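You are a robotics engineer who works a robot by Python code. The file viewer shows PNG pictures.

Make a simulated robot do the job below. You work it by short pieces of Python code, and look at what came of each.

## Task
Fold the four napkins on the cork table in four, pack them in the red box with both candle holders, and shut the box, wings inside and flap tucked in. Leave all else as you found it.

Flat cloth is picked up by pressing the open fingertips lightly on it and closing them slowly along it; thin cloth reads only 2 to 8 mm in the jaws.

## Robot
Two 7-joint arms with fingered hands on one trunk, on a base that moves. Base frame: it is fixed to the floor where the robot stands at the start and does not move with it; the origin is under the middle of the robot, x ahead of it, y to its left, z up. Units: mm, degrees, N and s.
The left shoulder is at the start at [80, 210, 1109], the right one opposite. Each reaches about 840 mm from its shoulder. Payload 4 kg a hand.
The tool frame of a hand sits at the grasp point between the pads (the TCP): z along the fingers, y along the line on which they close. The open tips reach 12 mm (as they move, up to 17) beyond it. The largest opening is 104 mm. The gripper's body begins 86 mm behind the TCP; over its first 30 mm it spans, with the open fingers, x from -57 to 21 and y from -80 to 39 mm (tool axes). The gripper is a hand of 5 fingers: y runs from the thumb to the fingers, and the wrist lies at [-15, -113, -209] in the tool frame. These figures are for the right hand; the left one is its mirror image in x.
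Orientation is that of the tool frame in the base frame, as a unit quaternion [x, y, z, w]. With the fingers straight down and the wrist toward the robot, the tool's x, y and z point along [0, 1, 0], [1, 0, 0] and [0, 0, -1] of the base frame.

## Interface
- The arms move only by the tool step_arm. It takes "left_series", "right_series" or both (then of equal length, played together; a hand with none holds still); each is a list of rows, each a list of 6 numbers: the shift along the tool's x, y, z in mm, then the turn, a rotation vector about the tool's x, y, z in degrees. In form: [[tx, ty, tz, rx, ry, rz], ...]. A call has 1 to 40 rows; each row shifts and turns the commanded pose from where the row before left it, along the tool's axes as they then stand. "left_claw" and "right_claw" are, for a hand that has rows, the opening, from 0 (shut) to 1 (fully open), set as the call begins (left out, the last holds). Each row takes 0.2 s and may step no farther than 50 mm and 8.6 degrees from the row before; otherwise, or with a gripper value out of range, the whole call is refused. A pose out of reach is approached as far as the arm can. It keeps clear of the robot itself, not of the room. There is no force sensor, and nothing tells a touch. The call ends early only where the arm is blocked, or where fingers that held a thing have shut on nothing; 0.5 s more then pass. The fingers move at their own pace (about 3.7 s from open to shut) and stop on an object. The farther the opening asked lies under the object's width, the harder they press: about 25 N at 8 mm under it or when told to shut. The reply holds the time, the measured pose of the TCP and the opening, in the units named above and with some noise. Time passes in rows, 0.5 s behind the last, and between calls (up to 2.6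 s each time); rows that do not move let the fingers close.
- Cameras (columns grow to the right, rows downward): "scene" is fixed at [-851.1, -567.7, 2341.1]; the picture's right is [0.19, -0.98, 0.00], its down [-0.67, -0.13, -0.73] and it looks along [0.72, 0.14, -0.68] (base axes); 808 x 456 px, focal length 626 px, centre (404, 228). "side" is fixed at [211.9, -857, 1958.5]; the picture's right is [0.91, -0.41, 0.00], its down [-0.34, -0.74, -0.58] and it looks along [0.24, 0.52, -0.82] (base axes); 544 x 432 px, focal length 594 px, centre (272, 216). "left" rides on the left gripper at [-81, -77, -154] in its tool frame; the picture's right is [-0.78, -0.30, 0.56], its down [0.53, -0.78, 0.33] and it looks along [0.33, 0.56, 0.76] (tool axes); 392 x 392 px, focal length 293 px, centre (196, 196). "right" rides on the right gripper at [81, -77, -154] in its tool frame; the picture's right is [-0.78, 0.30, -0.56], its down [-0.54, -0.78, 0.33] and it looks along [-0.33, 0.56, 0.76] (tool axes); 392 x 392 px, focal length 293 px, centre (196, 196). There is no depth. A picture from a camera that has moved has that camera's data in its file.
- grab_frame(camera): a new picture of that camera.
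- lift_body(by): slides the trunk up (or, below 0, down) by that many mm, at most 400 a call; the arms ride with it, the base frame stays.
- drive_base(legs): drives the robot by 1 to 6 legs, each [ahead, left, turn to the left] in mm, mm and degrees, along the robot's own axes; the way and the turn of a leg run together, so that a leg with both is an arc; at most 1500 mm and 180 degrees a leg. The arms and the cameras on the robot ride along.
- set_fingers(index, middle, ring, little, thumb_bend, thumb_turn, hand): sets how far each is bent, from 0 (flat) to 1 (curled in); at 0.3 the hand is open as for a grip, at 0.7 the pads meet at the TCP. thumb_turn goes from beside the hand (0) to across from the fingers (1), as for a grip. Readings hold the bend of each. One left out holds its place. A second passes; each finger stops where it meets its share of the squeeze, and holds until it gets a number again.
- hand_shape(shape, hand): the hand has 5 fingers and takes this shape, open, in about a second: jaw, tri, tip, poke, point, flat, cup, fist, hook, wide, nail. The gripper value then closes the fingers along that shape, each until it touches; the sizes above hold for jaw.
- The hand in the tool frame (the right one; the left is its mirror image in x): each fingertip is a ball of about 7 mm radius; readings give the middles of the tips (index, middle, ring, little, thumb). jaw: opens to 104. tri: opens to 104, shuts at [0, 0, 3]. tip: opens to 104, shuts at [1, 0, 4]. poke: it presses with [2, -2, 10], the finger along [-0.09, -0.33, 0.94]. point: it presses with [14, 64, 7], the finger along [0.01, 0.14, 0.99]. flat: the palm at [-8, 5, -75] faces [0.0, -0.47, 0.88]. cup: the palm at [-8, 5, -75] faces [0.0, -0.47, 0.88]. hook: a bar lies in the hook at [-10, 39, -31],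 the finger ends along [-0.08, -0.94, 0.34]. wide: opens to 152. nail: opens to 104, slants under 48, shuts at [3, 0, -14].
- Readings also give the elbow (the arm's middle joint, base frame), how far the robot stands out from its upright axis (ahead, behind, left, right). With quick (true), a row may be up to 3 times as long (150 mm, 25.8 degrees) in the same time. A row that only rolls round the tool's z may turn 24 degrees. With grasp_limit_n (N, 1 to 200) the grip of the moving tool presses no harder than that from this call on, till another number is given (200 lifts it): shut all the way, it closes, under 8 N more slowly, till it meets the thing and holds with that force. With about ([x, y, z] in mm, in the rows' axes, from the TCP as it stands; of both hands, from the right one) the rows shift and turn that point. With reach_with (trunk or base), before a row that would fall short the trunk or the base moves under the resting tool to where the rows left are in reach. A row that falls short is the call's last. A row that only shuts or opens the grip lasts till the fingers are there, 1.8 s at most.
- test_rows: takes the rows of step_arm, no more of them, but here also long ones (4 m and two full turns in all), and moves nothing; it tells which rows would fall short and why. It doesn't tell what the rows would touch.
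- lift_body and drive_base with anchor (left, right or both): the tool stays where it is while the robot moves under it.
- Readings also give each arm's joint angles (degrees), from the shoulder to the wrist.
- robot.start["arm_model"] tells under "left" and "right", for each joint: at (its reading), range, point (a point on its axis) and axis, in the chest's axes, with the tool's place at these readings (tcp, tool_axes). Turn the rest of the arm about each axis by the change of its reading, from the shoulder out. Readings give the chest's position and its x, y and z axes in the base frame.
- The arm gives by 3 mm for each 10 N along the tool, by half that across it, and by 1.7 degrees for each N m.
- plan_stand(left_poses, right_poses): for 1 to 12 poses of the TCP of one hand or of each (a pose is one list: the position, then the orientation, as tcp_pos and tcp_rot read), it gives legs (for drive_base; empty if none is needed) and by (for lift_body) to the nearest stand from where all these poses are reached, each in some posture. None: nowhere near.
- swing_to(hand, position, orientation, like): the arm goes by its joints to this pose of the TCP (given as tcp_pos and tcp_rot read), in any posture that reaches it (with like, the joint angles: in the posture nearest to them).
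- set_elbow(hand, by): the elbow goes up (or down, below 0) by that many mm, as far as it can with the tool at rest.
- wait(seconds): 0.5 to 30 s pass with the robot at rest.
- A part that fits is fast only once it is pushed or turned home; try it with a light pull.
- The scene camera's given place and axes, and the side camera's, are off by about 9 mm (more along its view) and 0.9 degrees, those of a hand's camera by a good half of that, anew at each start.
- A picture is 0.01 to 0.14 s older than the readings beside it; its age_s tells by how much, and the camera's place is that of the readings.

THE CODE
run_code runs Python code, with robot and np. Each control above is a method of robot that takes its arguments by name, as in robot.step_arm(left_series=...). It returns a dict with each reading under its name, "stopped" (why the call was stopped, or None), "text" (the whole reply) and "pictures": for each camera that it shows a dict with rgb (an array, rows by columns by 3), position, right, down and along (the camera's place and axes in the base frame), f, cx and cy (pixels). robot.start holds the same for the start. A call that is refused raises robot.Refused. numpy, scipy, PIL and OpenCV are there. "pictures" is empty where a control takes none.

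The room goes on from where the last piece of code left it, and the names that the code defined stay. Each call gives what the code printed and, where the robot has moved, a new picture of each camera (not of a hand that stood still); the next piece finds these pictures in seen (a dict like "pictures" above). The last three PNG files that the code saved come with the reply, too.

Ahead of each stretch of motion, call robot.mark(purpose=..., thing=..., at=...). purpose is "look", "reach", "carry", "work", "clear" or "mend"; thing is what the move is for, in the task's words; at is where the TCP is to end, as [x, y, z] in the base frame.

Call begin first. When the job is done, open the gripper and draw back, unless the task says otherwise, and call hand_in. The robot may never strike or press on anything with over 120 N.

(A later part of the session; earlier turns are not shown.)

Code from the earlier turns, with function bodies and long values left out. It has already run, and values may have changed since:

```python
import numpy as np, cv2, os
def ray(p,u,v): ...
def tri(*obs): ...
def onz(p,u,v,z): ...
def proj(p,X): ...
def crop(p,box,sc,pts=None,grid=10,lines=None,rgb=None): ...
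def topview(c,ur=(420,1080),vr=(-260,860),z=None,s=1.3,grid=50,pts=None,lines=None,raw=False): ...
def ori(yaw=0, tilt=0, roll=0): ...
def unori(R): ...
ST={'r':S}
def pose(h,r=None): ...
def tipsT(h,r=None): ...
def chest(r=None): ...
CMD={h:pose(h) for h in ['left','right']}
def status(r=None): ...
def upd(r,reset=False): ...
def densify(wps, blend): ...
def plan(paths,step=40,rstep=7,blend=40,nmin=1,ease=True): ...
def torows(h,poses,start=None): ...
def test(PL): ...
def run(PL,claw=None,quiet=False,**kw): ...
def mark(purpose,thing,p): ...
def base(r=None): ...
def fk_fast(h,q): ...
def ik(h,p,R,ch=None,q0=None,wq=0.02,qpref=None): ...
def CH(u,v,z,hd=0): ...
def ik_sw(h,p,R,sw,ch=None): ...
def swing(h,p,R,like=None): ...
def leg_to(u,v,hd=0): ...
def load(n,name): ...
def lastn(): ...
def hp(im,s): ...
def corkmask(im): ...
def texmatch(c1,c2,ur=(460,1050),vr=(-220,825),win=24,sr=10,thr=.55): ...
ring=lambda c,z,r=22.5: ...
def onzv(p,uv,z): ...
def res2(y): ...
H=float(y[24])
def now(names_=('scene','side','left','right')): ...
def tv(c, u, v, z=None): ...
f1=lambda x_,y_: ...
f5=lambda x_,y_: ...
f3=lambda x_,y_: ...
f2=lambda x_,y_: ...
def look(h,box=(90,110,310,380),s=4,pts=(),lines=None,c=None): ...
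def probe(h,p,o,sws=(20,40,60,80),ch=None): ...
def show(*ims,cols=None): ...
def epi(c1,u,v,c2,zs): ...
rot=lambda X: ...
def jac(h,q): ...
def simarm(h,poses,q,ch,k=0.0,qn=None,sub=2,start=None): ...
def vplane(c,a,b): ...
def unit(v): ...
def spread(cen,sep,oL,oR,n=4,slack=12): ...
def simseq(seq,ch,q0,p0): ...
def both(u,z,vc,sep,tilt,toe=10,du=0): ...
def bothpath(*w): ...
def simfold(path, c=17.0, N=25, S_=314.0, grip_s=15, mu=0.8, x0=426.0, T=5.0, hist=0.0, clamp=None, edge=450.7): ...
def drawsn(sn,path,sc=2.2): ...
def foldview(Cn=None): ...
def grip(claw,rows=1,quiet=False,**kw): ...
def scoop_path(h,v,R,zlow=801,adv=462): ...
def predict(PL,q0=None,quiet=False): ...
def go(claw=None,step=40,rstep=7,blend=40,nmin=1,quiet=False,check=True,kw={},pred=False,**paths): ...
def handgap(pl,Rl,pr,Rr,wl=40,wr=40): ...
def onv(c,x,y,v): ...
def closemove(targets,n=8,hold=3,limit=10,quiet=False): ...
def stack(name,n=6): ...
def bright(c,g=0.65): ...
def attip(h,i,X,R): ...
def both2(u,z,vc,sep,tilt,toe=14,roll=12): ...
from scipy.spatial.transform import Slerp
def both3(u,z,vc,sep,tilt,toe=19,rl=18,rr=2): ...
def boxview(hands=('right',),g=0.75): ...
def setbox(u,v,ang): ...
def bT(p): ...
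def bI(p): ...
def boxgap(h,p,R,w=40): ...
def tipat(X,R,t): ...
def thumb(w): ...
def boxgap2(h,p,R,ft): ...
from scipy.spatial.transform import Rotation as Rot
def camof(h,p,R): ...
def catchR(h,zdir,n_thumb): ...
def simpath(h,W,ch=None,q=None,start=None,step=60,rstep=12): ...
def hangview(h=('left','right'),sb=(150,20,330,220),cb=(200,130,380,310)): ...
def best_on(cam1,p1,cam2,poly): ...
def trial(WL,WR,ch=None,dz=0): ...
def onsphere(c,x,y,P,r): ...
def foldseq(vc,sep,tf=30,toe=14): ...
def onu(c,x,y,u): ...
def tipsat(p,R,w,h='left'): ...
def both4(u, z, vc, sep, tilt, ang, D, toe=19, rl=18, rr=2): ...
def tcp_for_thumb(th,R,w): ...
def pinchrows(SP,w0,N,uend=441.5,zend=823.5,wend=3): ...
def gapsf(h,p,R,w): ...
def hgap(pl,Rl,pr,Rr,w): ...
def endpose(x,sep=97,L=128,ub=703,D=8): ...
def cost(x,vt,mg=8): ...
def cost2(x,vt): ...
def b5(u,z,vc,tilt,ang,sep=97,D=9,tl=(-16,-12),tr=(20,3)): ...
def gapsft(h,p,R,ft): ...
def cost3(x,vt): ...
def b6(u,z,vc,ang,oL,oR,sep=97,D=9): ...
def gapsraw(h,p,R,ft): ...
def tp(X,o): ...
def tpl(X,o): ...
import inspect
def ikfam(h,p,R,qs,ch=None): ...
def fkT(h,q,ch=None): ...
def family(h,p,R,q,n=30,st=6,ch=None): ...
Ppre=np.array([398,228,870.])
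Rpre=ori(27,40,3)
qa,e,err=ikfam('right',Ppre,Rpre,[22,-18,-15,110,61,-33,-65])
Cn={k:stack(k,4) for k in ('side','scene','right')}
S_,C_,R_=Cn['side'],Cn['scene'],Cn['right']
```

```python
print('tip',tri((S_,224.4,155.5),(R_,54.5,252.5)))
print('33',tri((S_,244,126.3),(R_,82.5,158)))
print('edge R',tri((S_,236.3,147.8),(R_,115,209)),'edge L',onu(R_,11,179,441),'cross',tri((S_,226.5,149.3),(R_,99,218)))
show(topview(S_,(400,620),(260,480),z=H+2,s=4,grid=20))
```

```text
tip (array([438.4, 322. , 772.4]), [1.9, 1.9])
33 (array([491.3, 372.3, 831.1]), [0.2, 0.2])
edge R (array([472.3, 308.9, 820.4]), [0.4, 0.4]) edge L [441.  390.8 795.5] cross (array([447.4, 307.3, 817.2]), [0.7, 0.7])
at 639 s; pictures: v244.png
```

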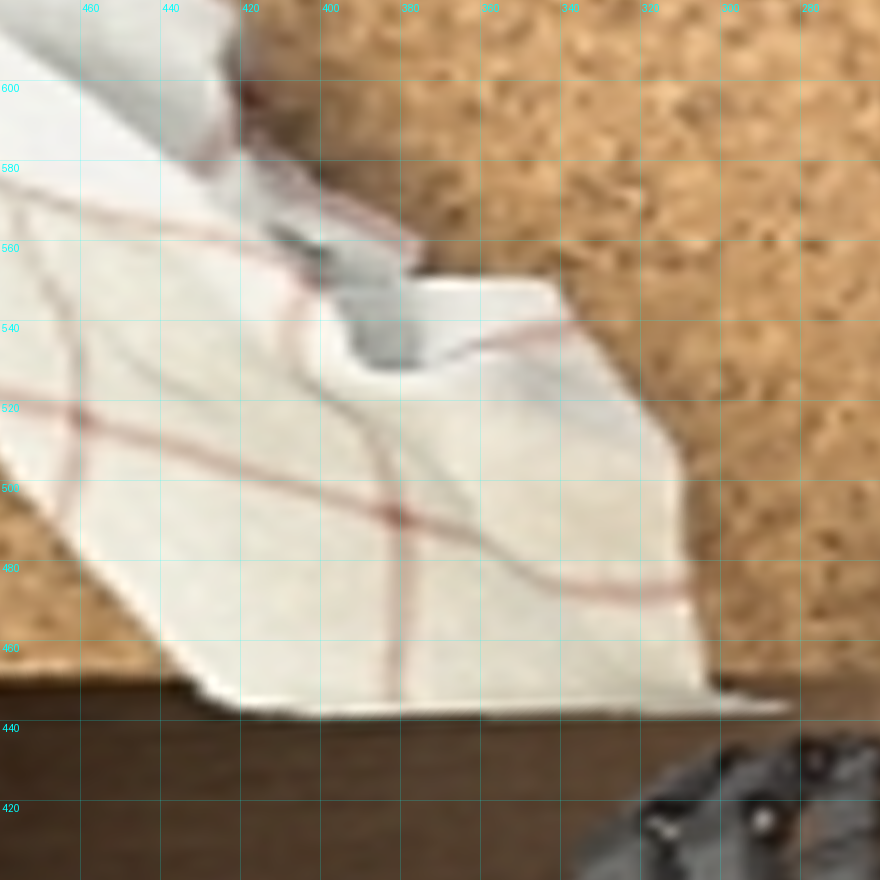

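```python
q0={h:ST['r'][h+'_joint angles'] for h in CMD};p0=dict(CMD)
for vC,yaw,tl in [(332,8,42),(332,15,42),(332,22,42),(332,15,35)]:
    R=ori(yaw,tl,2);print('###',yaw,tl)
    simseq([('under',dict(right=[(tcp_for_thumb((405,vC-35,786),R,54),R),(tcp_for_thumb((444,vC,778),R,54),R)])),
         ('close',dict(right=[(tcp_for_thumb((441.5,vC,823.5),R,3),R)])),
         ('lift',dict(right=[((490,vC-60,900),ori(29,32,0)),((480,240,1020),ori(30,26,0)),((414,290,1170),ori(30,26,0))]))],chest(),q0,p0);
```

```text
### 8 42
under    right q [ 71 -27 -77  83  23   3 -48] elb [-45 241 931] minz 919 maxv 241 marg [ 36  39  70  38 107  84 110] j6max 3 j2min -27
close    right q [ 64 -32 -69  91  22  -2 -50] elb [-71 256 947] minz 947 maxv 256 marg [ 43  34  78  56 142 113 122] j6max -2 j2min -32
lift     right q [ 107  -66 -130  122  -31 -106  -53] elb [  82  378 1063] minz 917 maxv 382 marg [  0   0  17  25 133   9 106] j6max -8 j2min -66
### 15 42
under    right q [ 67 -18 -78  84  30  -2 -46] elb [-37 198 913] minz 913 maxv 198 marg [ 40  48  69  38 106  82 109] j6max -2 j2min -18
close    right q [ 59 -24 -68  93  27  -7 -48] elb [-63 215 925] minz 925 maxv 215 marg [ 48  42  79  54 137 108 124] j6max -7 j2min -24
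lift     right q [ 107  -66 -130  122  -31 -106  -53] elb [  82  378 1063] minz 910 maxv 382 marg [  0   0  17  25 133   9 106] j6max -15 j2min -66
### 22 42
under    right q [ 60  -7 -79  84  29  -5 -35] elb [-19 142 900] minz 900 maxv 148 marg [ 47  48  68  38 105  81 107] j6max -5 j2min -18
close    right q [ 42 -11 -59  93  24 -10 -32] elb [-44 150 905] minz 905 maxv 150 marg [ 65  55  88  54 140 105 140] j6max -10 j2min -11
lift     right q [ 26  70 -43 120  45 -92  33] elb [ 262  -16 1081] minz 897 maxv 145 marg [ 55  54  74  27 119  23 139] j6max -16 j2min -9
### 15 35
under    right q [ 75 -19 -86  86  -4 -13 -13] elb [-26 209 915] minz 914 maxv 209 marg [ 32  47  61  38 109  82 112] j6max -13 j2min -19
close    right q [ 64 -21 -76  95  -7 -18 -13] elb [-49 209 920] minz 920 maxv 209 marg [ 43  45  71  52 157  97 159] j6max -18 j2min -21
lift     right q [ 107  -66 -130  122  -31 -106  -53] elb [  82  378 1063] minz 898 maxv 382 marg [  0   0  17  25 133   9 106] j6max -23 j2min -66
at 639 s; pictures: none, as the robot has not moved
```

```python
mark('carry','white napkin',(772,430,958))
go(left=[((738,482,955),ori(-3,29,0)),((772,430,958),ori(-5,35,0))],step=22,pred=True)
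robot.wait(seconds=0.5)
Cn={k:stack(k,4) for k in ('side','scene','right')}
S_,C_,R_=Cn['side'],Cn['scene'],Cn['right']
show(crop(S_,(205,85,295,185),8),crop(bright(R_,1.4),(0,100,200,320),4))
```

```text
pred left q [  6  66 -54  33   5 -21  46] elb [ 285.  581. 1065.] counter gap 190 table/box gap 223 margins [ 82  58  88  31 138  75 126] max j6 -21 min j2 63
t=641.1 stopped=None base [-63. 327.] hd 0.3 chest z 1197
  left [769.8 429.8 960.5] [-5.  35.2 -0. ] w 0.0 err [-2.2 -0.2  2.5] elb [ 281.  583. 1061.] q [  7  65 -54  36   4 -23  46]
  right [398.3 227.2 870.1] [26.9 40.1  3.1] w 53.5 err [ 0.3 -0.8  0.1] elb [-88. 149. 918.] q [ 21 -18 -14 111  60 -38 -64]
at 642 s; pictures: scene, left, side, v245.png
```

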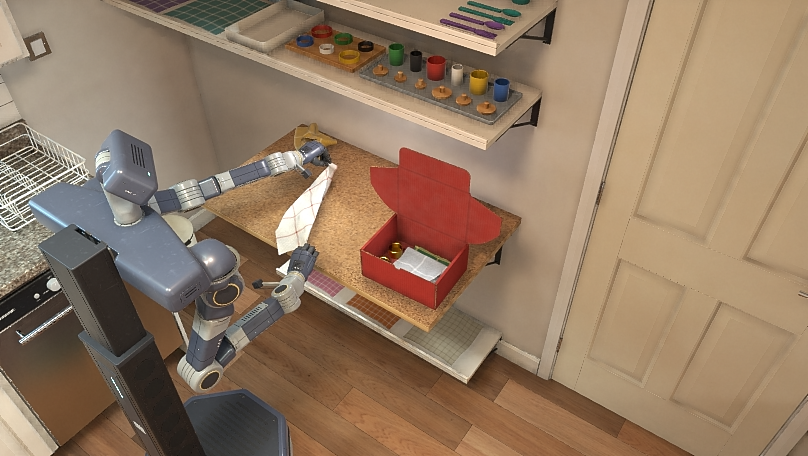

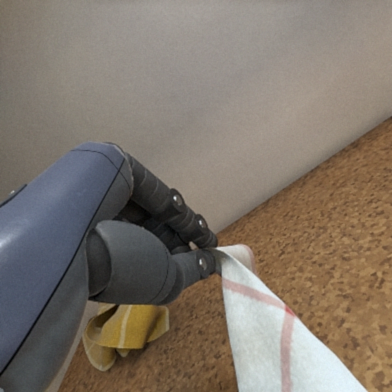

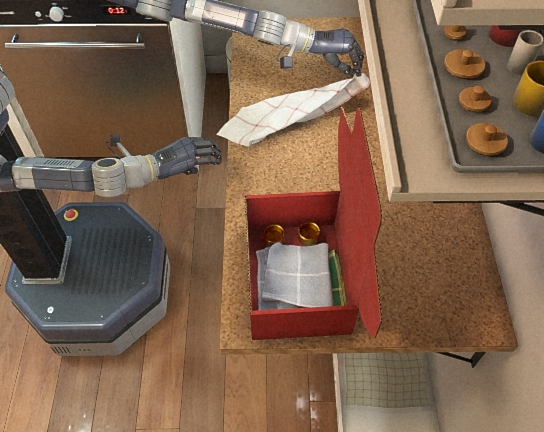

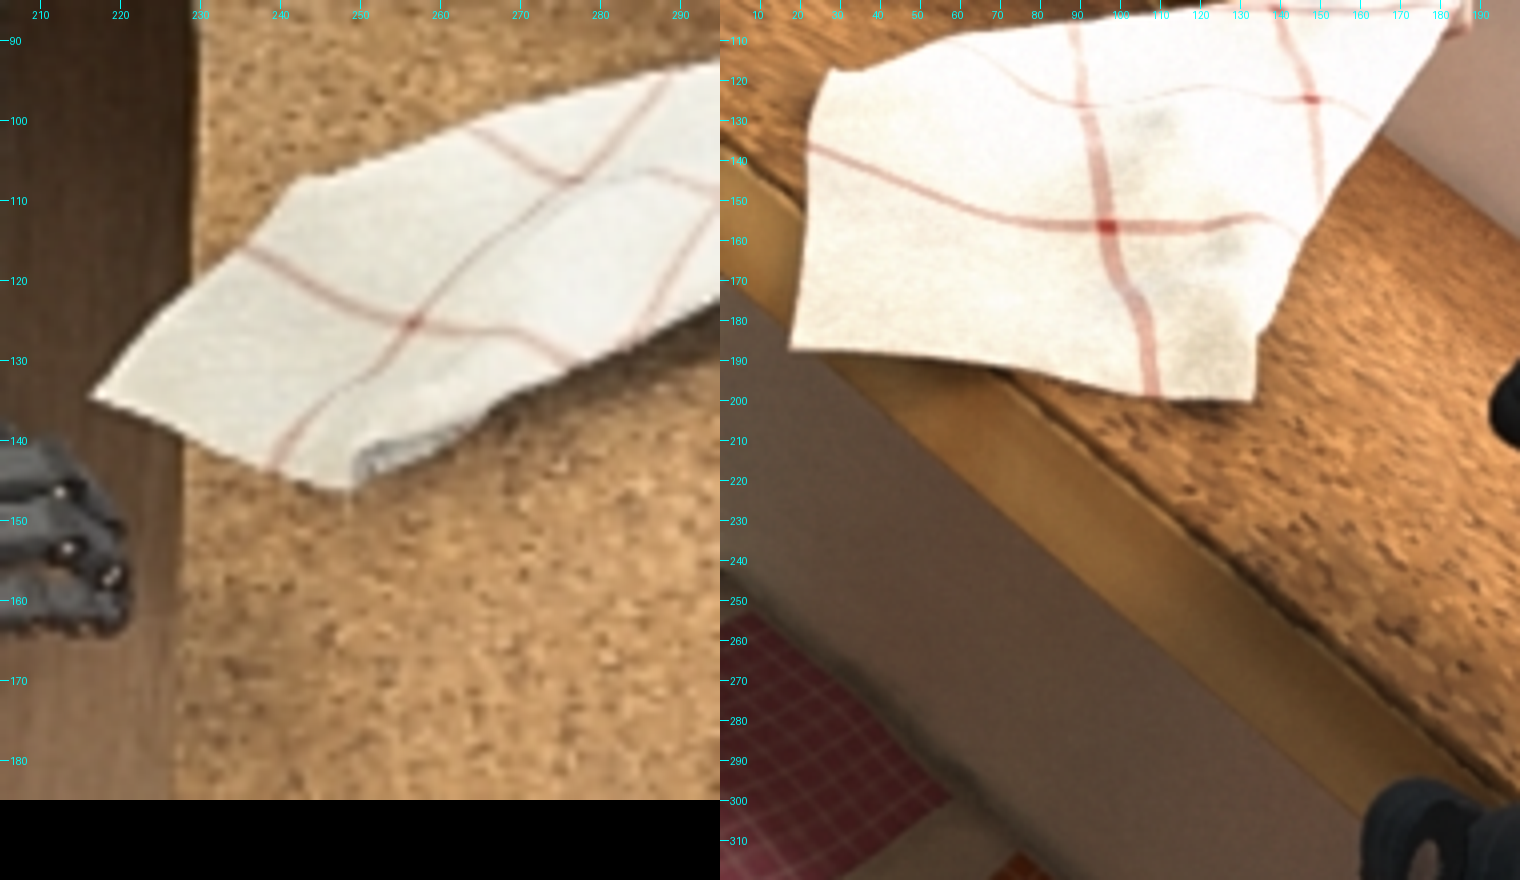

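```python
tip=tri((S_,216,134.6),(R_,17.5,187.5));print('tip',tip)
x33=tri((S_,256.7,125.4),(R_,96.5,157));eR=tri((S_,239,143.7),(R_,108.5,199.5));eL=tri((S_,235.5,115.7),(R_,22,136.5));print(x33,eR,eL)
for e in (eR,eL): d=e[0]-tip[0];print(np.degrees(np.arctan2(d[1],d[0])).round(0),np.linalg.norm(d).round(0))
vC=tip[0][1]+3
for yaw,tl in [(-15,45),(-5,45)]:
    R=ori(yaw,tl,0);P=tcp_for_thumb((405,vC-10,790),R,45)
    qa,e,err=ikfam('right',P,R,[-5,41,-86,77,-44,-90,97]);print('##',yaw,P.round(0))
    for i,q,e in family('right',P,R,qa,n=16,st=9)[::2]: print(i,q.round(0).astype(int),e.round(0))
```

```text
tip (array([417.9, 363.7, 809.9]), [0.0, 0.0])
(array([524. , 377.2, 828.8]), [0.1, 0.1]) (array([478.9, 321.6, 820.8]), [0.1, 0.1]) (array([467.6, 422. , 819.3]), [0.2, 0.2])
-35.0 75.0
50.0 77.0
## -15 [423. 352. 814.]
-15 [-65  10  10  73 -86 -70  95] [ 30. 148. 899.]
-13 [-54  10  -4  73 -83 -72  95] [ 39. 142. 899.]
-11 [-43  11 -17  73 -80 -74  95] [ 50. 136. 899.]
-9 [-32  12 -31  73 -77 -76  96] [ 61. 130. 900.]
-7 [-22  13 -45  73 -74 -79  96] [ 75. 123. 902.]
-5 [-13  16 -59  73 -69 -83  98] [ 95. 115. 907.]
-3 [ -6  21 -72  73 -62 -87 100] [122. 108. 915.]
-1 [ -3  27 -84  73 -53 -93 103] [156. 103. 930.]
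0 [ -2  31 -89  73 -48 -96 106] [174. 102. 940.]
2 [  -3   39  -99   73  -37 -101  111] [209. 107. 965.]
4 [  -6   46 -107   73  -25 -105  118] [239. 120. 993.]
6 [  -9   53 -115   73  -13 -107  125] [ 262.  138. 1022.]
8 [ -14   59 -122   73   -1 -108  133] [ 278.  162. 1053.]
10 [ -18   65 -130   73   11 -107  140] [ 287.  190. 1082.]
12 [ -24   70 -138   73   23 -105  147] [ 287.  221. 1110.]
14 [ -30   75 -146   73   35 -102  154] [ 278.  255. 1135.]
## -5 [424. 355. 814.]
-15 [-47   4  -7  79 -84 -59  93] [ 22. 115. 897.]
-13 [-35   4 -21  79 -83 -60  93] [ 26. 112. 897.]
-11 [-23   5 -34  79 -82 -61  93] [ 31. 109. 897.]
-9 [-11   6 -47  79 -80 -63  94] [ 38. 104. 898.]
-7 [  0   8 -61  79 -78 -65  94] [ 49.  98. 899.]
-5 [  9  11 -75  79 -74 -68  95] [ 68.  88. 902.]
-3 [ 13  18 -87  79 -66 -75  97] [102.  76. 911.]
-1 [ 13  26 -96  79 -57 -82 102] [145.  67. 929.]
0 [  11   30 -100   79  -52  -86  104] [167.  67. 940.]
2 [   7   39 -108   79  -42  -92  110] [207.  72. 967.]
4 [   3   47 -115   79  -31  -97  117] [242.  87. 998.]
6 [  -2   54 -122   79  -20 -100  125] [ 268.  109. 1030.]
8 [  -8   61 -128   79   -8 -102  133] [ 286.  137. 1062.]
10 [ -14   67 -136   79    3 -103  141] [ 295.  170. 1092.]
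12 [ -20   72 -143   79   15 -101  149] [ 295.  206. 1120.]
14 [ -24   74 -147   79   21 -100  153] [ 292.  225. 1133.]
at 642 s; pictures: none, as the robot has not moved
```

```python
q0={h:ST['r'][h+'_joint angles'] for h in CMD};p0=dict(CMD)
for yaw,tl,mid in [(-12,45,[((460,250,925),ori(15,24,0)),((450,335,885),ori(-12,32,0))]),(-12,45,[((440,265,900),ori(12,24,0)),((430,340,870),ori(-12,32,0))]),(-12,45,[((425,300,870),ori(5,28,0))]),(-5,42,[((440,265,900),ori(12,24,0)),((430,340,870),ori(-5,32,0))])]:
    R=ori(yaw,tl,0);print('###',yaw,tl)
    simseq([('over',dict(right=mid)),('under',dict(right=[(tcp_for_thumb((398,366,800),R,40),R),(tcp_for_thumb((428,366,790),R,40),R)])),
         ('close',dict(right=[(tcp_for_thumb((431,366,808),R,3),R)])),
         ('lift',dict(right=[((470,330,920),ori(5,32,0)),((460,290,1040),ori(22,26,0)),((414,290,1170),ori(30,26,0))]))],chest(),q0,p0);
```

```text
### -12 45
over     right q [ -9  19 -49  92 -50 -79  70] elb [104 114 909] minz 898 maxv 146 marg [ 83  51  98  33 114  36 102] j6max -38 j2min -15
under    right q [-15  18 -54  70 -69 -77  97] elb [100 120 908] minz 904 maxv 120 marg [92 80 92 57 93 37 75] j6max -77 j2min 14
close    right q [-15  17 -55  72 -70 -78  96] elb [ 96 120 907] minz 907 maxv 120 marg [92 83 92 70 94 37 76] j6max -78 j2min 17
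lift     right q [  10   60  -26  120   33 -103   19] elb [ 264   64 1031] minz 902 maxv 112 marg [93 64 93 27 95 12 82] j6max -60 j2min 12
### -12 45
over     right q [ -3  18 -59  92 -50 -82  75] elb [105 104 910] minz 897 maxv 148 marg [ 80  49  88  33 114  33  97] j6max -37 j2min -17
under    right q [-10  20 -64  70 -65 -80  99] elb [116 114 913] minz 907 maxv 114 marg [97 82 82 57 97 34 73] j6max -80 j2min 16
close    right q [-10  20 -64  72 -66 -81  98] elb [112 114 912] minz 912 maxv 114 marg [97 86 83 70 98 34 74] j6max -81 j2min 20
lift     right q [ 16  63 -33 120  38 -99  25] elb [ 265   32 1047] minz 906 maxv 105 marg [86 61 83 27 99 16 80] j6max -62 j2min 15
### -12 45
over     right q [ 62 -24 -80 107 -34 -37  11] elb [-57 216 924] minz 917 maxv 216 marg [ 45  42  67  35 112  78 115] j6max -30 j2min -24
under    right q [ 91 -66 -47  70 -51  41 -18] elb [   7  396 1088] minz 937 maxv 396 marg [ 16   0  70  43  83  74 144] j6max 41 j2min -66
close    right q [ 88 -66 -47  72 -49  40 -18] elb [  -4  395 1088] minz 1088 maxv 395 marg [ 19   0 100  70 115  75 154] j6max 40 j2min -66
lift     right q [ 107  -66 -130  122  -31 -106  -53] elb [  82  378 1063] minz 940 maxv 393 marg [  0   0  17  25 109   9 119] j6max 32 j2min -66
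### -5 42
over     right q [  4  13 -60  96 -51 -71  68] elb [ 75  95 903] minz 897 maxv 148 marg [ 80  49  87  33 113  44 104] j6max -37 j2min -17
under    right q [ -2  15 -64  77 -67 -67  92] elb [ 89 100 906] minz 901 maxv 100 marg [104  76  83  54  96  46  80] j6max -67 j2min 10
close    right q [ -1  14 -64  79 -68 -68  91] elb [ 81  99 904] minz 904 maxv 99 marg [106  80  83  68  96  47  81] j6max -68 j2min 14
lift     right q [  15   62  -32  120   37 -100   24] elb [ 265   38 1044] minz 902 maxv 96 marg [87 62 84 27 98 15 87] j6max -59 j2min 12
at 642 s; pictures: none, as the robot has not moved
```

```python
R=ori(-12,45,0)
mark('reach','white napkin',tcp_for_thumb((430,367,820),R,3))
WR=[((455,250,920),ori(15,24,0)),((440,338,885),ori(-12,32,0)),(tcp_for_thumb((392,372,800),R,40),R),(tcp_for_thumb((424,368,790),R,40),R)]
go(right=WR,claw={'right':0.385},pred=True,step=[35,35,25,14],blend=25)
Cn={k:stack(k,3) for k in ('side','scene','right')}
show(crop(Cn['side'],(185,85,275,185),8),look('right',(90,130,290,350),4,pts=[tip[0]],c=bright(Cn['right'],1.3)))
```

```text
pred right q [-15  18 -56  70 -69 -78  98] elb [101. 120. 908.] counter gap 662 table/box gap 277 margins [83 50 90 33 94 35 74] max j6 -38 min j2 -16
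t=644.7 stopped=None base [-63. 327.] hd 0.3 chest z 1197
  left [769.8 430.5 960.3] [-4.8 35.2 -0.1] w 0.0 err [-2.2  0.5  2.3] elb [ 280.  584. 1061.] q [  7  65 -54  36   4 -23  46]
  right [440.9 363.7 812.6] [-12.1  44.8  -0.1] w 40.9 err [-0.  -0.7  0.3] elb [ 96. 121. 907.] q [-17  17 -53  71 -70 -77  97]
at 645 s; pictures: scene, right, side, v246.png
```

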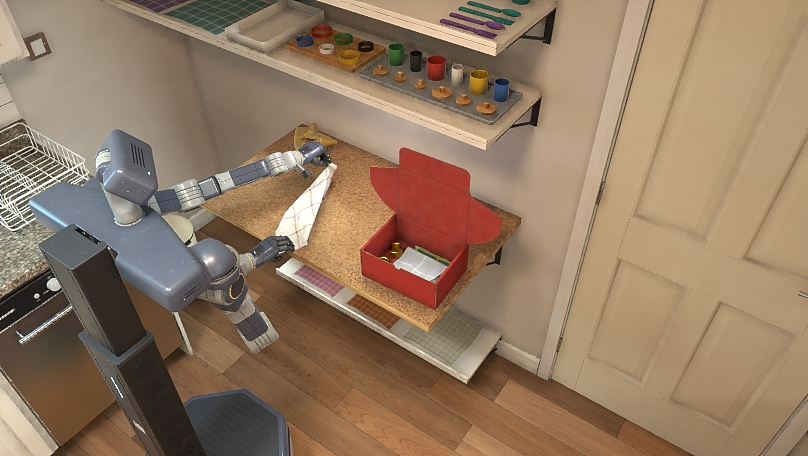

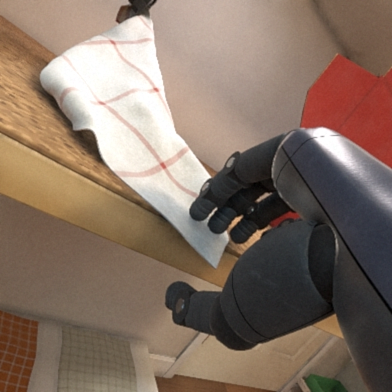

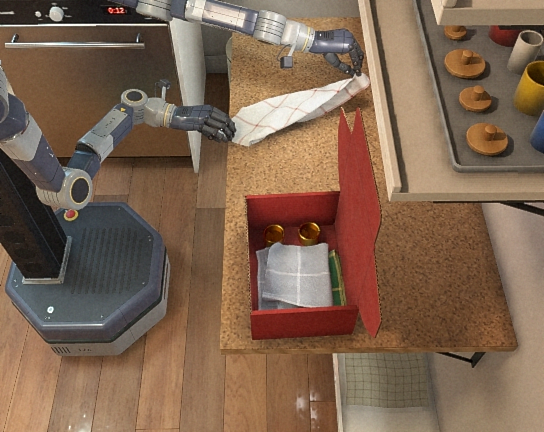

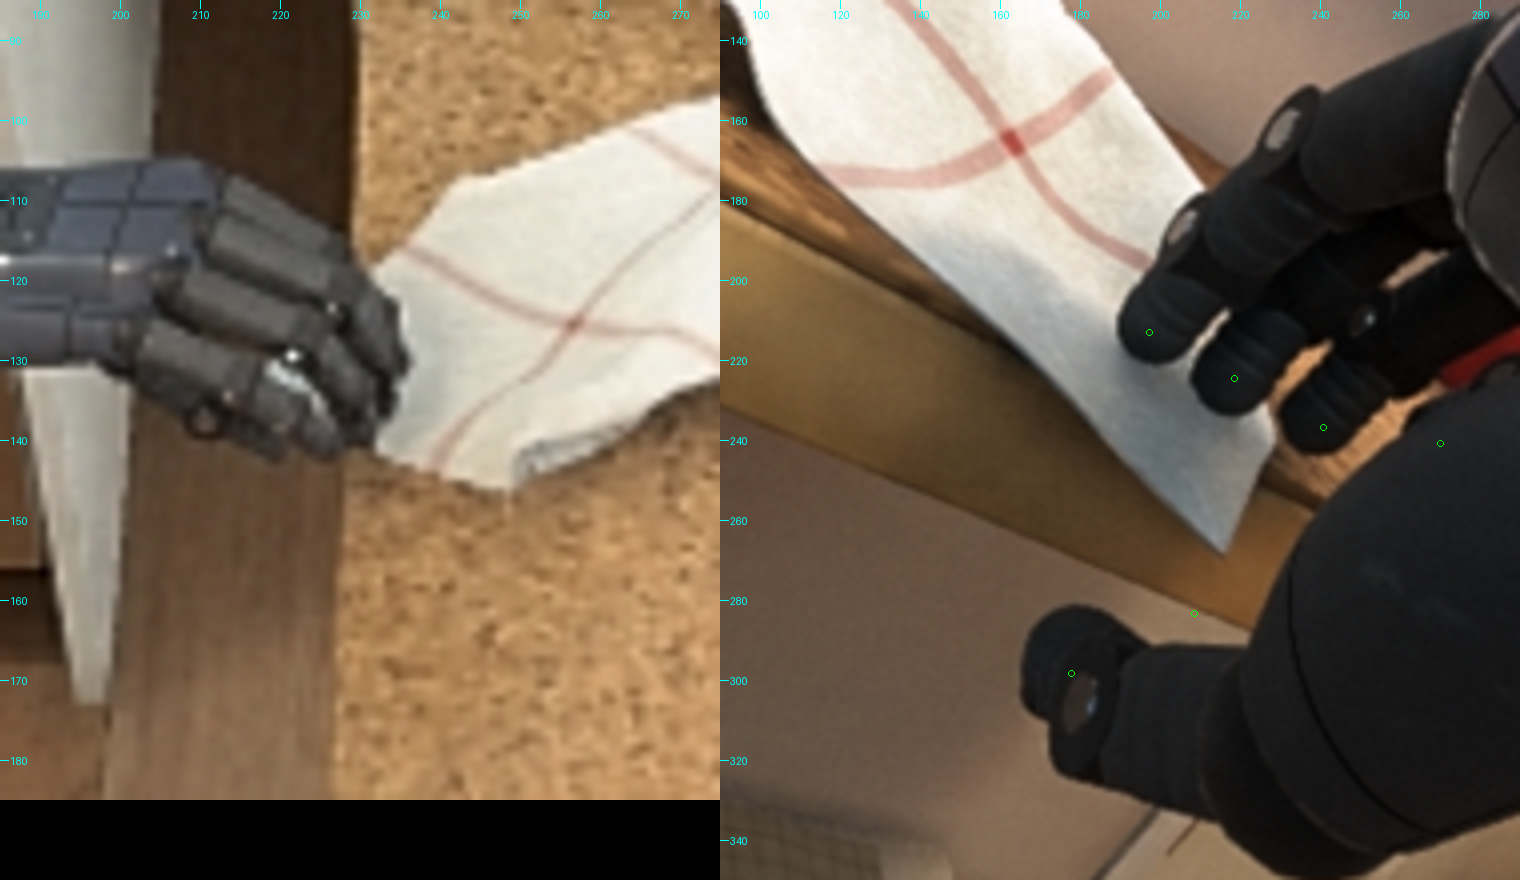

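```python
R2=Cn['right']
print(tri((R_,17.5,187.5),(R2,216,268)),tri((S_,216,134.6),(R2,216,268)),tri((R_,96.5,157),(R2,163,165.5),(S_,256.7,125.4)))
for z in (812,815,818,821): print(onz(R2,216,268,z))
print(tipsT('right').round(1))
```

```text
(array([418.6, 363.3, 814.6]), [4.3, 4.3]) (array([420.6, 360.5, 816.3]), [2.9, 2.9]) (array([524. , 376.9, 830.4]), [1.5, 2.3, 1.0])
[435.2 349.9 812. ]
[428.3 356.6 815. ]
[421.4 363.2 818. ]
[414.5 369.9 821. ]
[[463.9 365.2 828.3]
 [460.1 348.8 829.7]
 [453.4 332.9 831.8]
 [444.  319.2 841.8]
 [424.5 367.6 791.1]]
at 645 s; pictures: none, as the robot has not moved
```

```python
R=ori(-12,45,0);w0=41;n=(w0-3)/5.6;ps=[]
for k in range(1,11):
    t=min(1,k/n);w=w0+(3-w0)*t
    ps.append((tcp_for_thumb((424.5+(434-424.5)*min(1,t*1.5),367,791+(820.5-791)*t+2*np.sin(np.pi*t)),R,w),R))
run({'right':ps},{'right':0},grasp_limit_n=10)
c=stack('right',3)
show(look('right',(120,150,290,320),5,c=bright(c,1.0)))
```

```text
t=647.1 stopped=None base [-63. 327.] hd 0.3 chest z 1197
  left [769.8 430.4 960.2] [-4.8 35.2 -0.1] w 0.0 err [-2.2  0.4  2.2] elb [ 280.  584. 1061.] q [  7  65 -54  36   4 -23  46]
  right [438.6 366.  830.4] [-12.1  44.8  -0.1] w 0.0 err [ 0.4 -0.1  0.7] elb [ 96. 121. 907.] q [-17  17 -52  74 -69 -78  94]
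at 647 s; pictures: scene, right, side, v247.png
```

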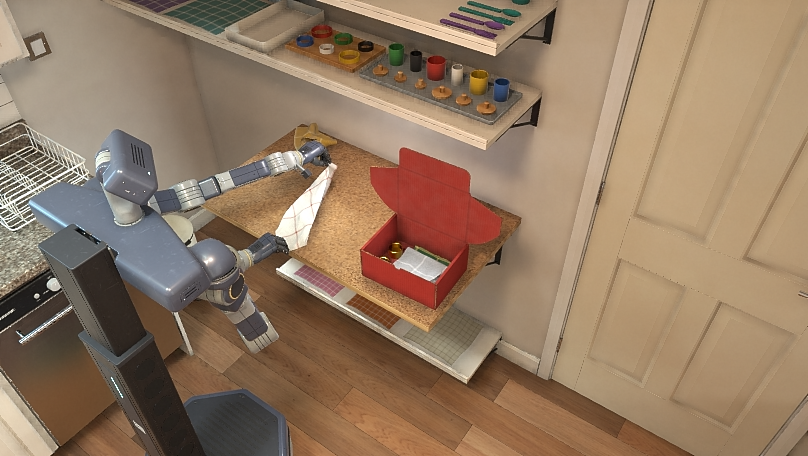

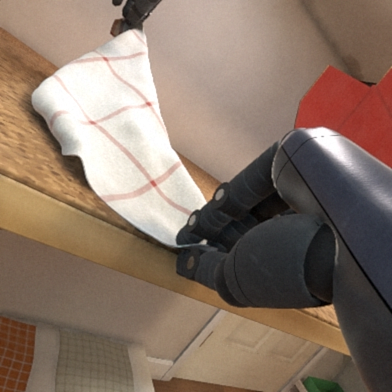

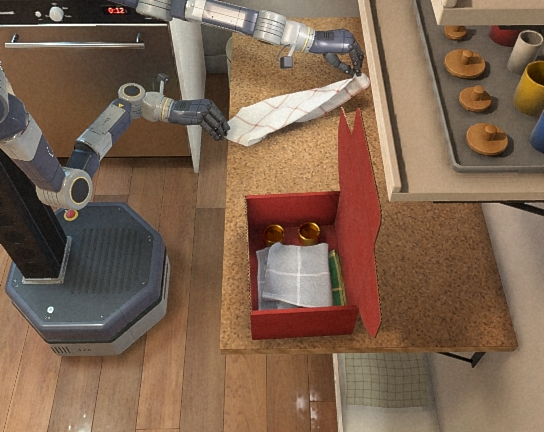

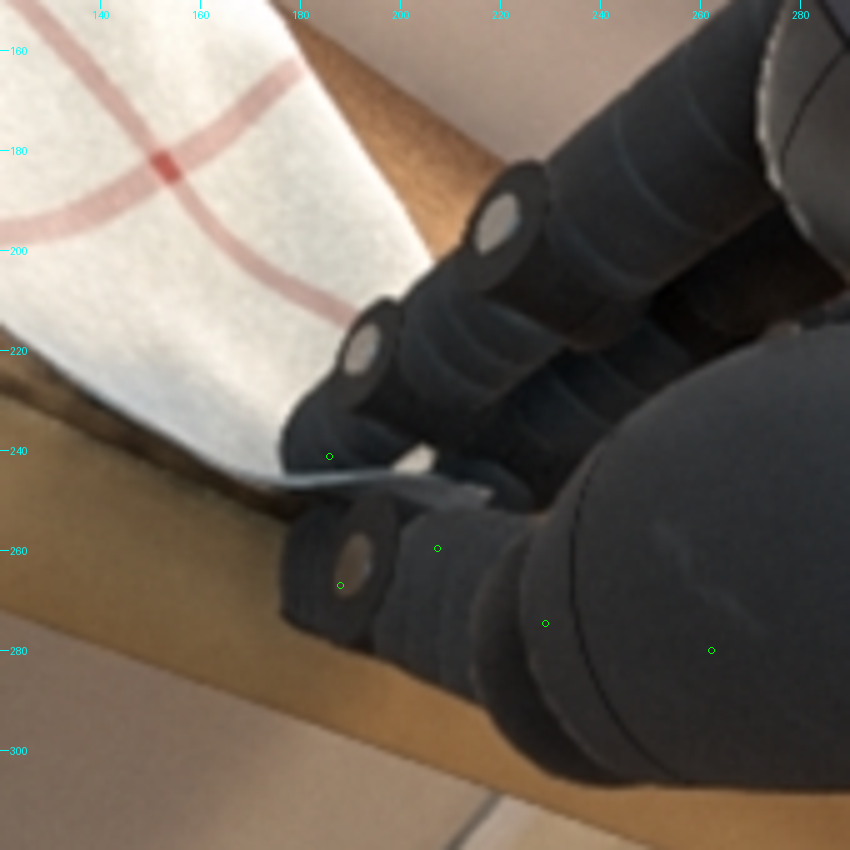

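```python
mark('carry','white napkin',(412,290,1168))
WL=[((742,436,968),ori(-5,33,0)),((650,505,1030),ori(-10,25,-15)),((500,520,1020),ori(-15,18,-40)),((400,470,975),ori(-15,15,-55))]
WR=[((446,362,848),ori(-10,42,0)),((475,330,930),ori(3,32,0)),((460,295,1050),ori(12,27,0)),((412,290,1168),ori(14,28,0))]
go(left=WL,right=WR,claw={'left':0.36},pred=True,step=[7,35,38,35],blend=45)
robot.wait(seconds=0.7)
Cn=hangview(h=('left','right'),sb=(150,20,290,200),cb=(220,150,360,310))
```

```text
pred left q [ 77  20 -63 108  74 -71  10] elb [ 21. 633. 912.] counter gap 105 table/box gap 220 margins [ 30  58  84  33  90  44 127] max j6 -22 min j2 20
 pred right q [  -2   58  -28  123    7 -112   25] elb [ 264.  116. 1023.] counter gap 687 table/box gap 132 margins [91 66 95 24 95  3 79] max j6 -63 min j2 14
t=651.3 stopped=None base [-63. 327.] hd 0.3 chest z 1197
  left [397.5 469.7 976.4] [-15.8  16.  -55. ] w 35.9 err [-2.5 -0.3  1.4] elb [ 15. 634. 913.] q [ 81  21 -66 109  75 -70  10]
  right [ 412.3  289.7 1168.5] [13.9 27.7  0.2] w 0.0 err [ 0.3 -0.3  0.5] elb [ 267.  112. 1027.] q [  -2   59  -28  122    8 -112   26]
at 652 s; pictures: scene, right, left, side, v248.png
```

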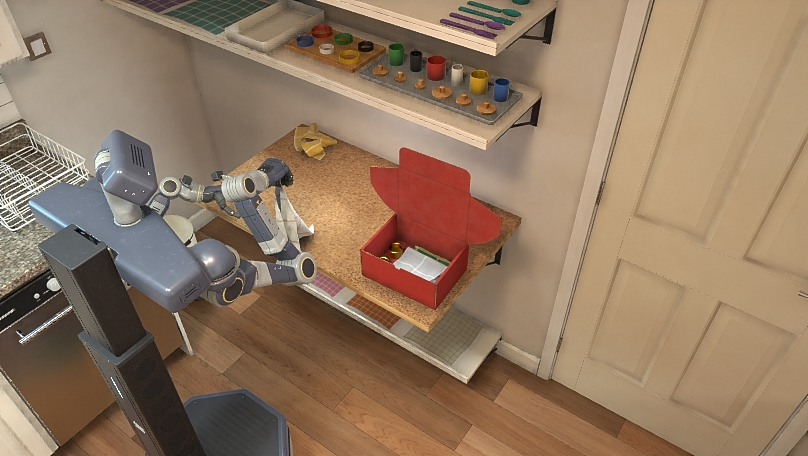

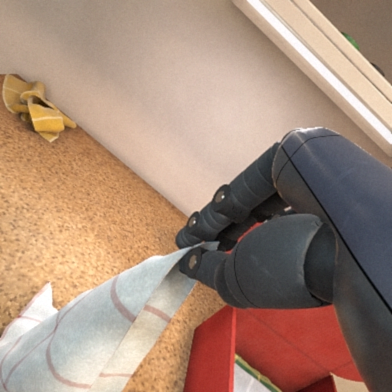

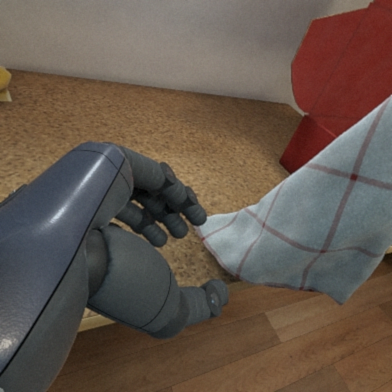

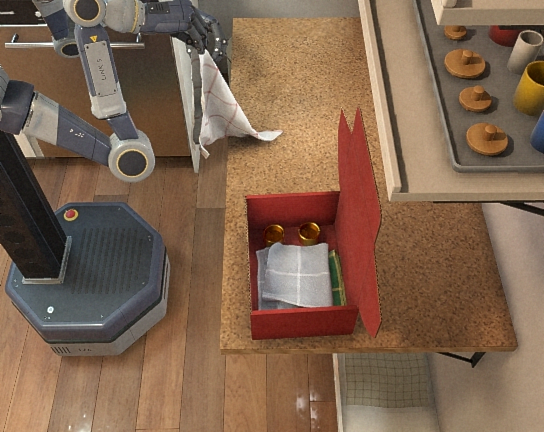

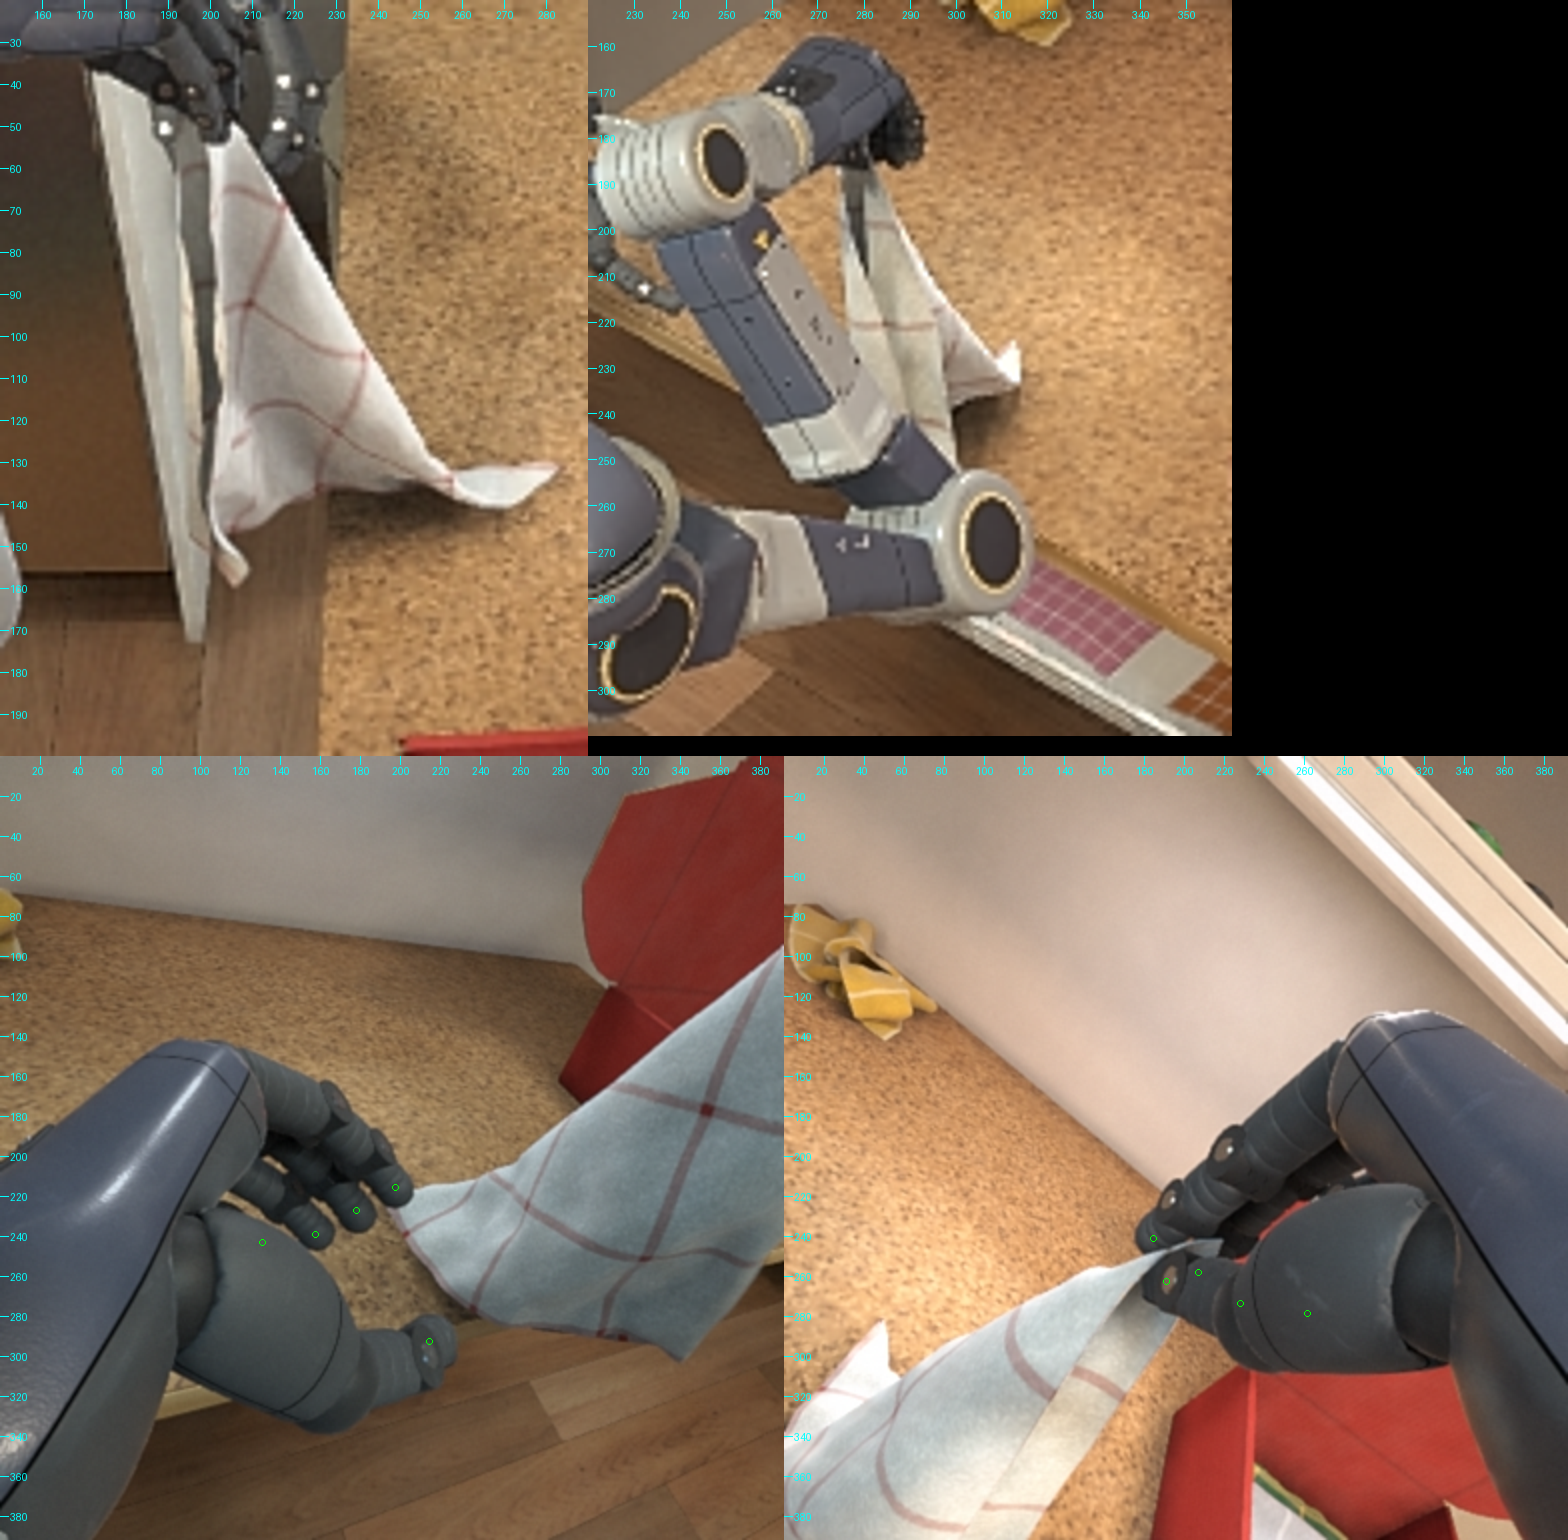

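```python
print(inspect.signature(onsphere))
S_,C_,R_,L_=Cn['side'],Cn['scene'],Cn['right'],Cn['left']
pin=pose('right')[0]+pose('right')[1].apply([0,0,3.5])
o,d=ray(L_,340,302)
for t in range(240,400,20):
    X=o+d*t;print(t,X.round(0),round(np.linalg.norm(X-pin)),proj(S_,X).round(0),proj(C_,X).round(0))
show(crop(S_,(180,60,290,170),8),crop(bright(L_,.8),(180,60,392,320),4,grid=20))
```

```text
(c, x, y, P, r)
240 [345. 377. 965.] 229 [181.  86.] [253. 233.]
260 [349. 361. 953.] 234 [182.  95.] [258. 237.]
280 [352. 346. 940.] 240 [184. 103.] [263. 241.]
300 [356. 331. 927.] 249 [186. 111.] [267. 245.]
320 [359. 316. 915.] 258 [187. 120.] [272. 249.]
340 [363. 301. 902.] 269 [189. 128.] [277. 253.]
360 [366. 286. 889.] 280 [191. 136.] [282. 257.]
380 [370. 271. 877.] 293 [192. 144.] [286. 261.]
at 652 s; pictures: v249.png
```

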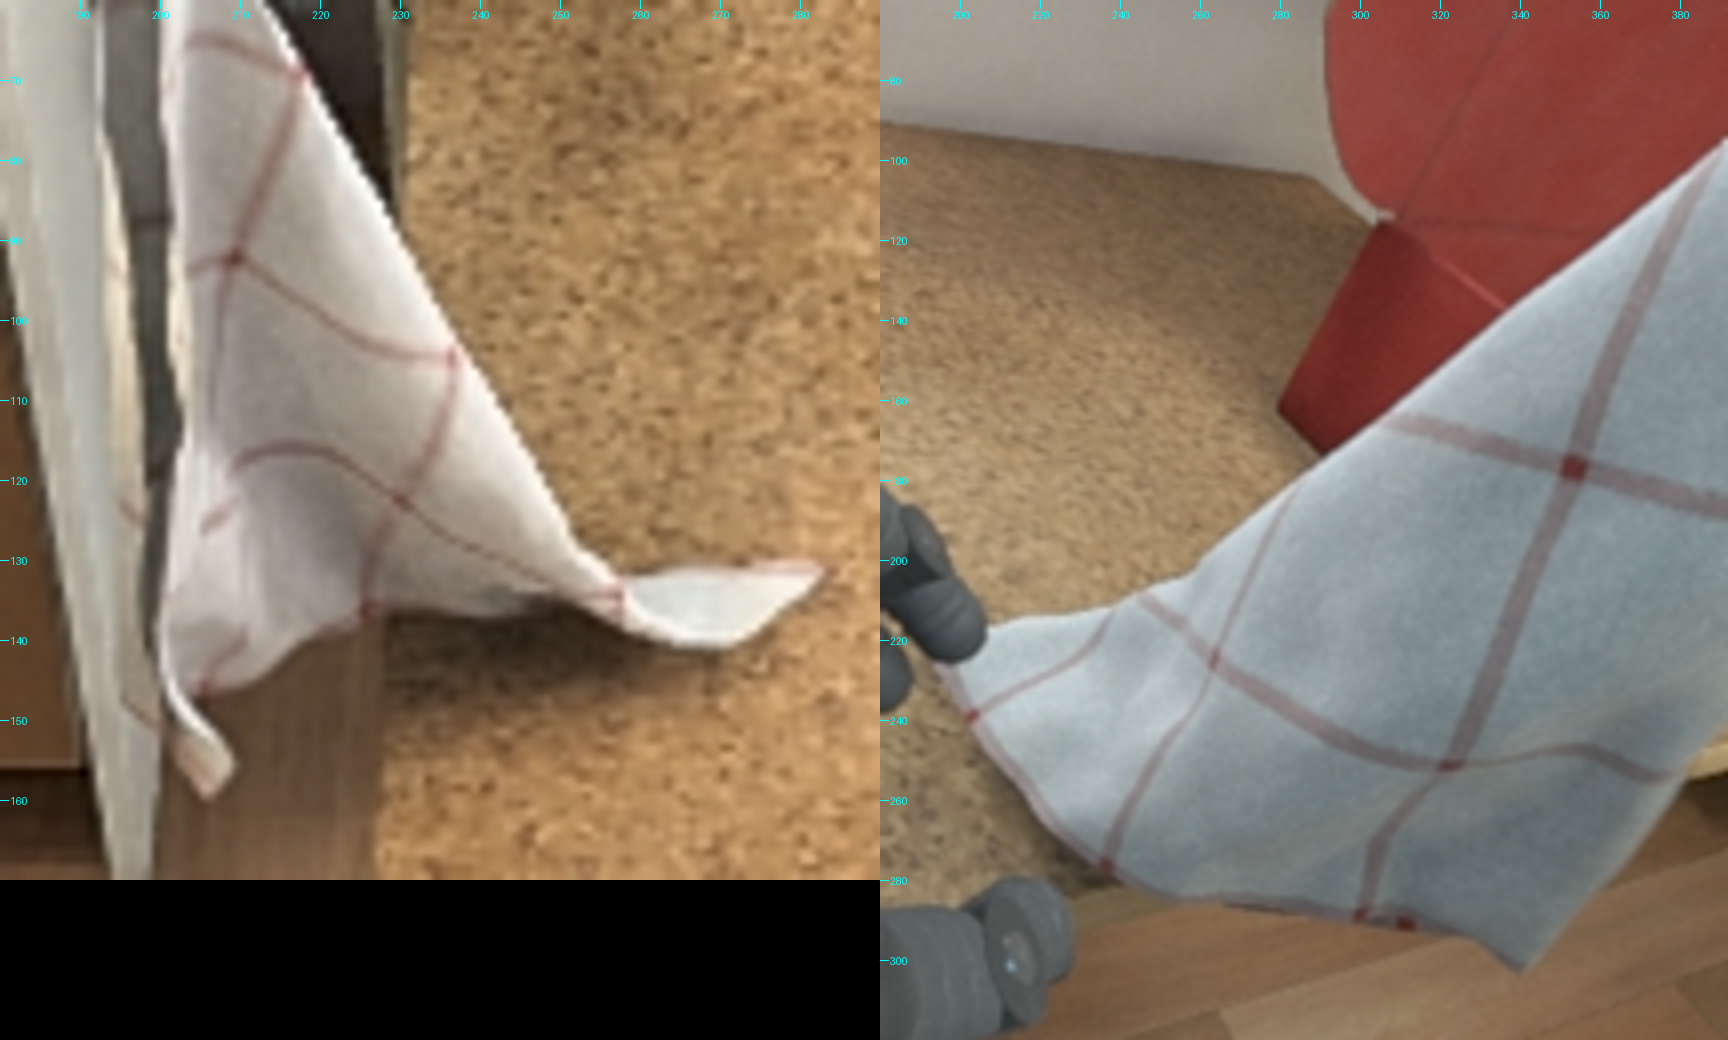

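```python
q0={h:ST['r'][h+'_joint angles'] for h in CMD};p0=dict(CMD)
for p,o in [((480,420,1185),(-20,35,0)),((480,420,1185),(-40,40,0)),((480,380,1185),(-50,40,0)),((480,380,1185),(-40,30,-30)),((480,300,1185),(-60,35,-30)),((440,300,1185),(-60,45,0)),((520,400,1185),(-30,30,-35))]:
    Qs,E,mg,err=simpath('right',[(p,ori(*o))]);print(p,o,Qs[-1].round(0).astype(int),E[-1].round(0),mg.round(0).astype(int),round(err,1),'wrist',fkT('right',Qs[-1])[2][5].round(0))
print()
for p,hd,el in [((440,450,890),-30,30),((440,450,890),-15,30),((440,450,890),0,30),((440,400,890),-15,30),((400,330,890),-15,30),((400,330,890),0,30),((400,330,890),15,40)]:
    a=np.radians(hd);zd=np.array([np.cos(a)*np.cos(np.radians(el)),np.sin(a)*np.cos(np.radians(el)),-np.sin(np.radians(el))]);R=catchR('left',zd,[np.sin(a),-np.cos(a),0])
    Qs,E,mg,err=simpath('left',[((400,500,975),Slerp([0,1],Rot.concatenate([CMD['left'][1],R]))(.6)),(p,R)]);print(p,hd,unori(R).round(0),Qs[-1].round(0).astype(int),E[-1].round(0),mg.round(0).astype(int),round(err,1))
```

```text
(480, 420, 1185) (-20, 35, 0) [ -29   75  -45   74  -27 -113   58] [ 276.  243. 1105.] [ 78  49 102  36 137   2 114] 0.0 wrist [ 275.  479. 1291.]
(480, 420, 1185) (-40, 40, 0) [ -41   78  -40   51  -44 -115   66] [ 248.  296. 1122.] [ 66  46 103  32 120   0 106] 12.7 wrist [ 300.  551. 1272.]
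(480, 380, 1185) (-50, 40, 0) [ -42   77  -29   49  -58 -115   63] [ 240.  301. 1112.] [ 65  47 105  30 106   0 109] 21.2 wrist [ 325.  541. 1273.]
(480, 380, 1185) (-40, 30, -30) [ -42   86  -33   36  -44 -115   39] [ 248.  307. 1158.] [ 65  38 106  33 120   0 133] 22.2 wrist [ 356.  549. 1301.]
(480, 300, 1185) (-60, 35, -30) [ -41   81  -13   36  -73 -115   37] [ 245.  304. 1134.] [ 66  43 108  31  91   0 135] 30.6 wrist [ 408.  506. 1285.]
(440, 300, 1185) (-60, 45, 0) [ -43   65  -16   67  -86 -115   50] [ 217.  289. 1052.] [ 64  59 106  27  78   0 122] 20.4 wrist [ 312.  491. 1253.]
(520, 400, 1185) (-30, 30, -35) [ -39   91  -50   29  -23 -111   39] [ 260.  296. 1188.] [ 68  33  97  27 141   0 133] 0.0 wrist [ 374.  553. 1296.]

(440, 450, 890) -30 [ 60.   0. -60.] [ 84 -57 -56 111  16 -21   2] [ -23.  281. 1044.] [ 11   9  77  21 101  41 156] 0.0
(440, 450, 890) -15 [ 75.   0. -60.] [ 86 -66 -56 105  10   1   4] [ -17.  259. 1085.] [ 11   0  78  18 102  41 156] 9.4
(440, 450, 890) 0 [ 90.  -0. -60.] [ 90 -66 -57  96  13  23   0] [   3.  258. 1085.] [ 11   0  77  17 103  40 157] 44.0
(440, 400, 890) -15 [ 75.   0. -60.] [ 84 -66 -57  99   9  10   3] [ -28.  261. 1085.] [ 11   0  78  18 102  41 156] 30.2
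(400, 330, 890) -15 [ 75.   0. -60.] [ 74 -66 -59  94  17  26  -3] [ -75.  273. 1084.] [ 11   0  77  17 103  40 156] 39.6
(400, 330, 890) 0 [ 90.  -0. -60.] [ 78 -66 -65  81  25  48  -4] [ -54.  267. 1083.] [ 11   0  77  17 103  40 157] 34.1
(400, 330, 890) 15 [105.   0. -50.] [ 88 -66 -76  69  40  71 -16] [ -10.  261. 1079.] [ 13   0  71  15 103  42 141] 35.3
at 652 s; pictures: none, as the robot has not moved
```

```python
for nm,px,ab in [('X1',(353.5,177),(77,155)),('X2',(321,251),(77,232)),('dot3',(300.5,289),(77,306)),('Y2',(263.5,224.5),(155,232)),('dot2',(237,277),(155,306)),('dot1',(203,239),(232,306)),('B',(340,302),(2,308)),('s2',(376,254),(10,232))]:
    r_=np.hypot(ab[0]-13,ab[1]-13);o,d=ray(L_,*px);b=d@(o-pin);disc=b*b-((o-pin)@(o-pin)-r_*r_)
    X=o+d*(-b+np.sqrt(max(disc,0)));print(nm,round(r_),X.round(0),round(disc),proj(S_,X).round(0),proj(R_,X).round(0))
print('A',tri((S_,283,131),(C_,313,224),(R_,50,283)),'fold',tri((S_,271,141),(C_,313.5,234)))
print('D',onsphere(S_,206,160,pin,295))
```

```text
X1 156 [ 423.  316. 1012.] 1426 [211.  89.] [ 58. 331.]
X2 228 [401. 323. 940.] 10018 [204. 110.] [  1. 386.]
dot3 300 [400. 299. 866.] 36730 [206. 139.] [ -5. 429.]
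Y2 261 [462. 337. 913.] 20589 [231. 113.] [ 26. 333.]
dot2 326 [441. 357. 848.] 43676 [224. 126.] [-25. 365.]
dot1 366 [522. 357. 822.] 70814 [256. 133.] [ 19. 319.]
B 295 [371. 268. 874.] 37347 [193. 146.] [  1. 480.]
s2 219 [380. 272. 950.] 12959 [193. 123.] [ 38. 442.]
A (array([592. , 360.3, 825.3]), [0.4, 0.7, 0.5]) fold (array([560.3, 331. , 818.5]), [0.8, 0.8])
D [array([ 441.,   -3., 1141.]), array([406., 219., 879.])]
at 652 s; pictures: none, as the robot has not moved
```

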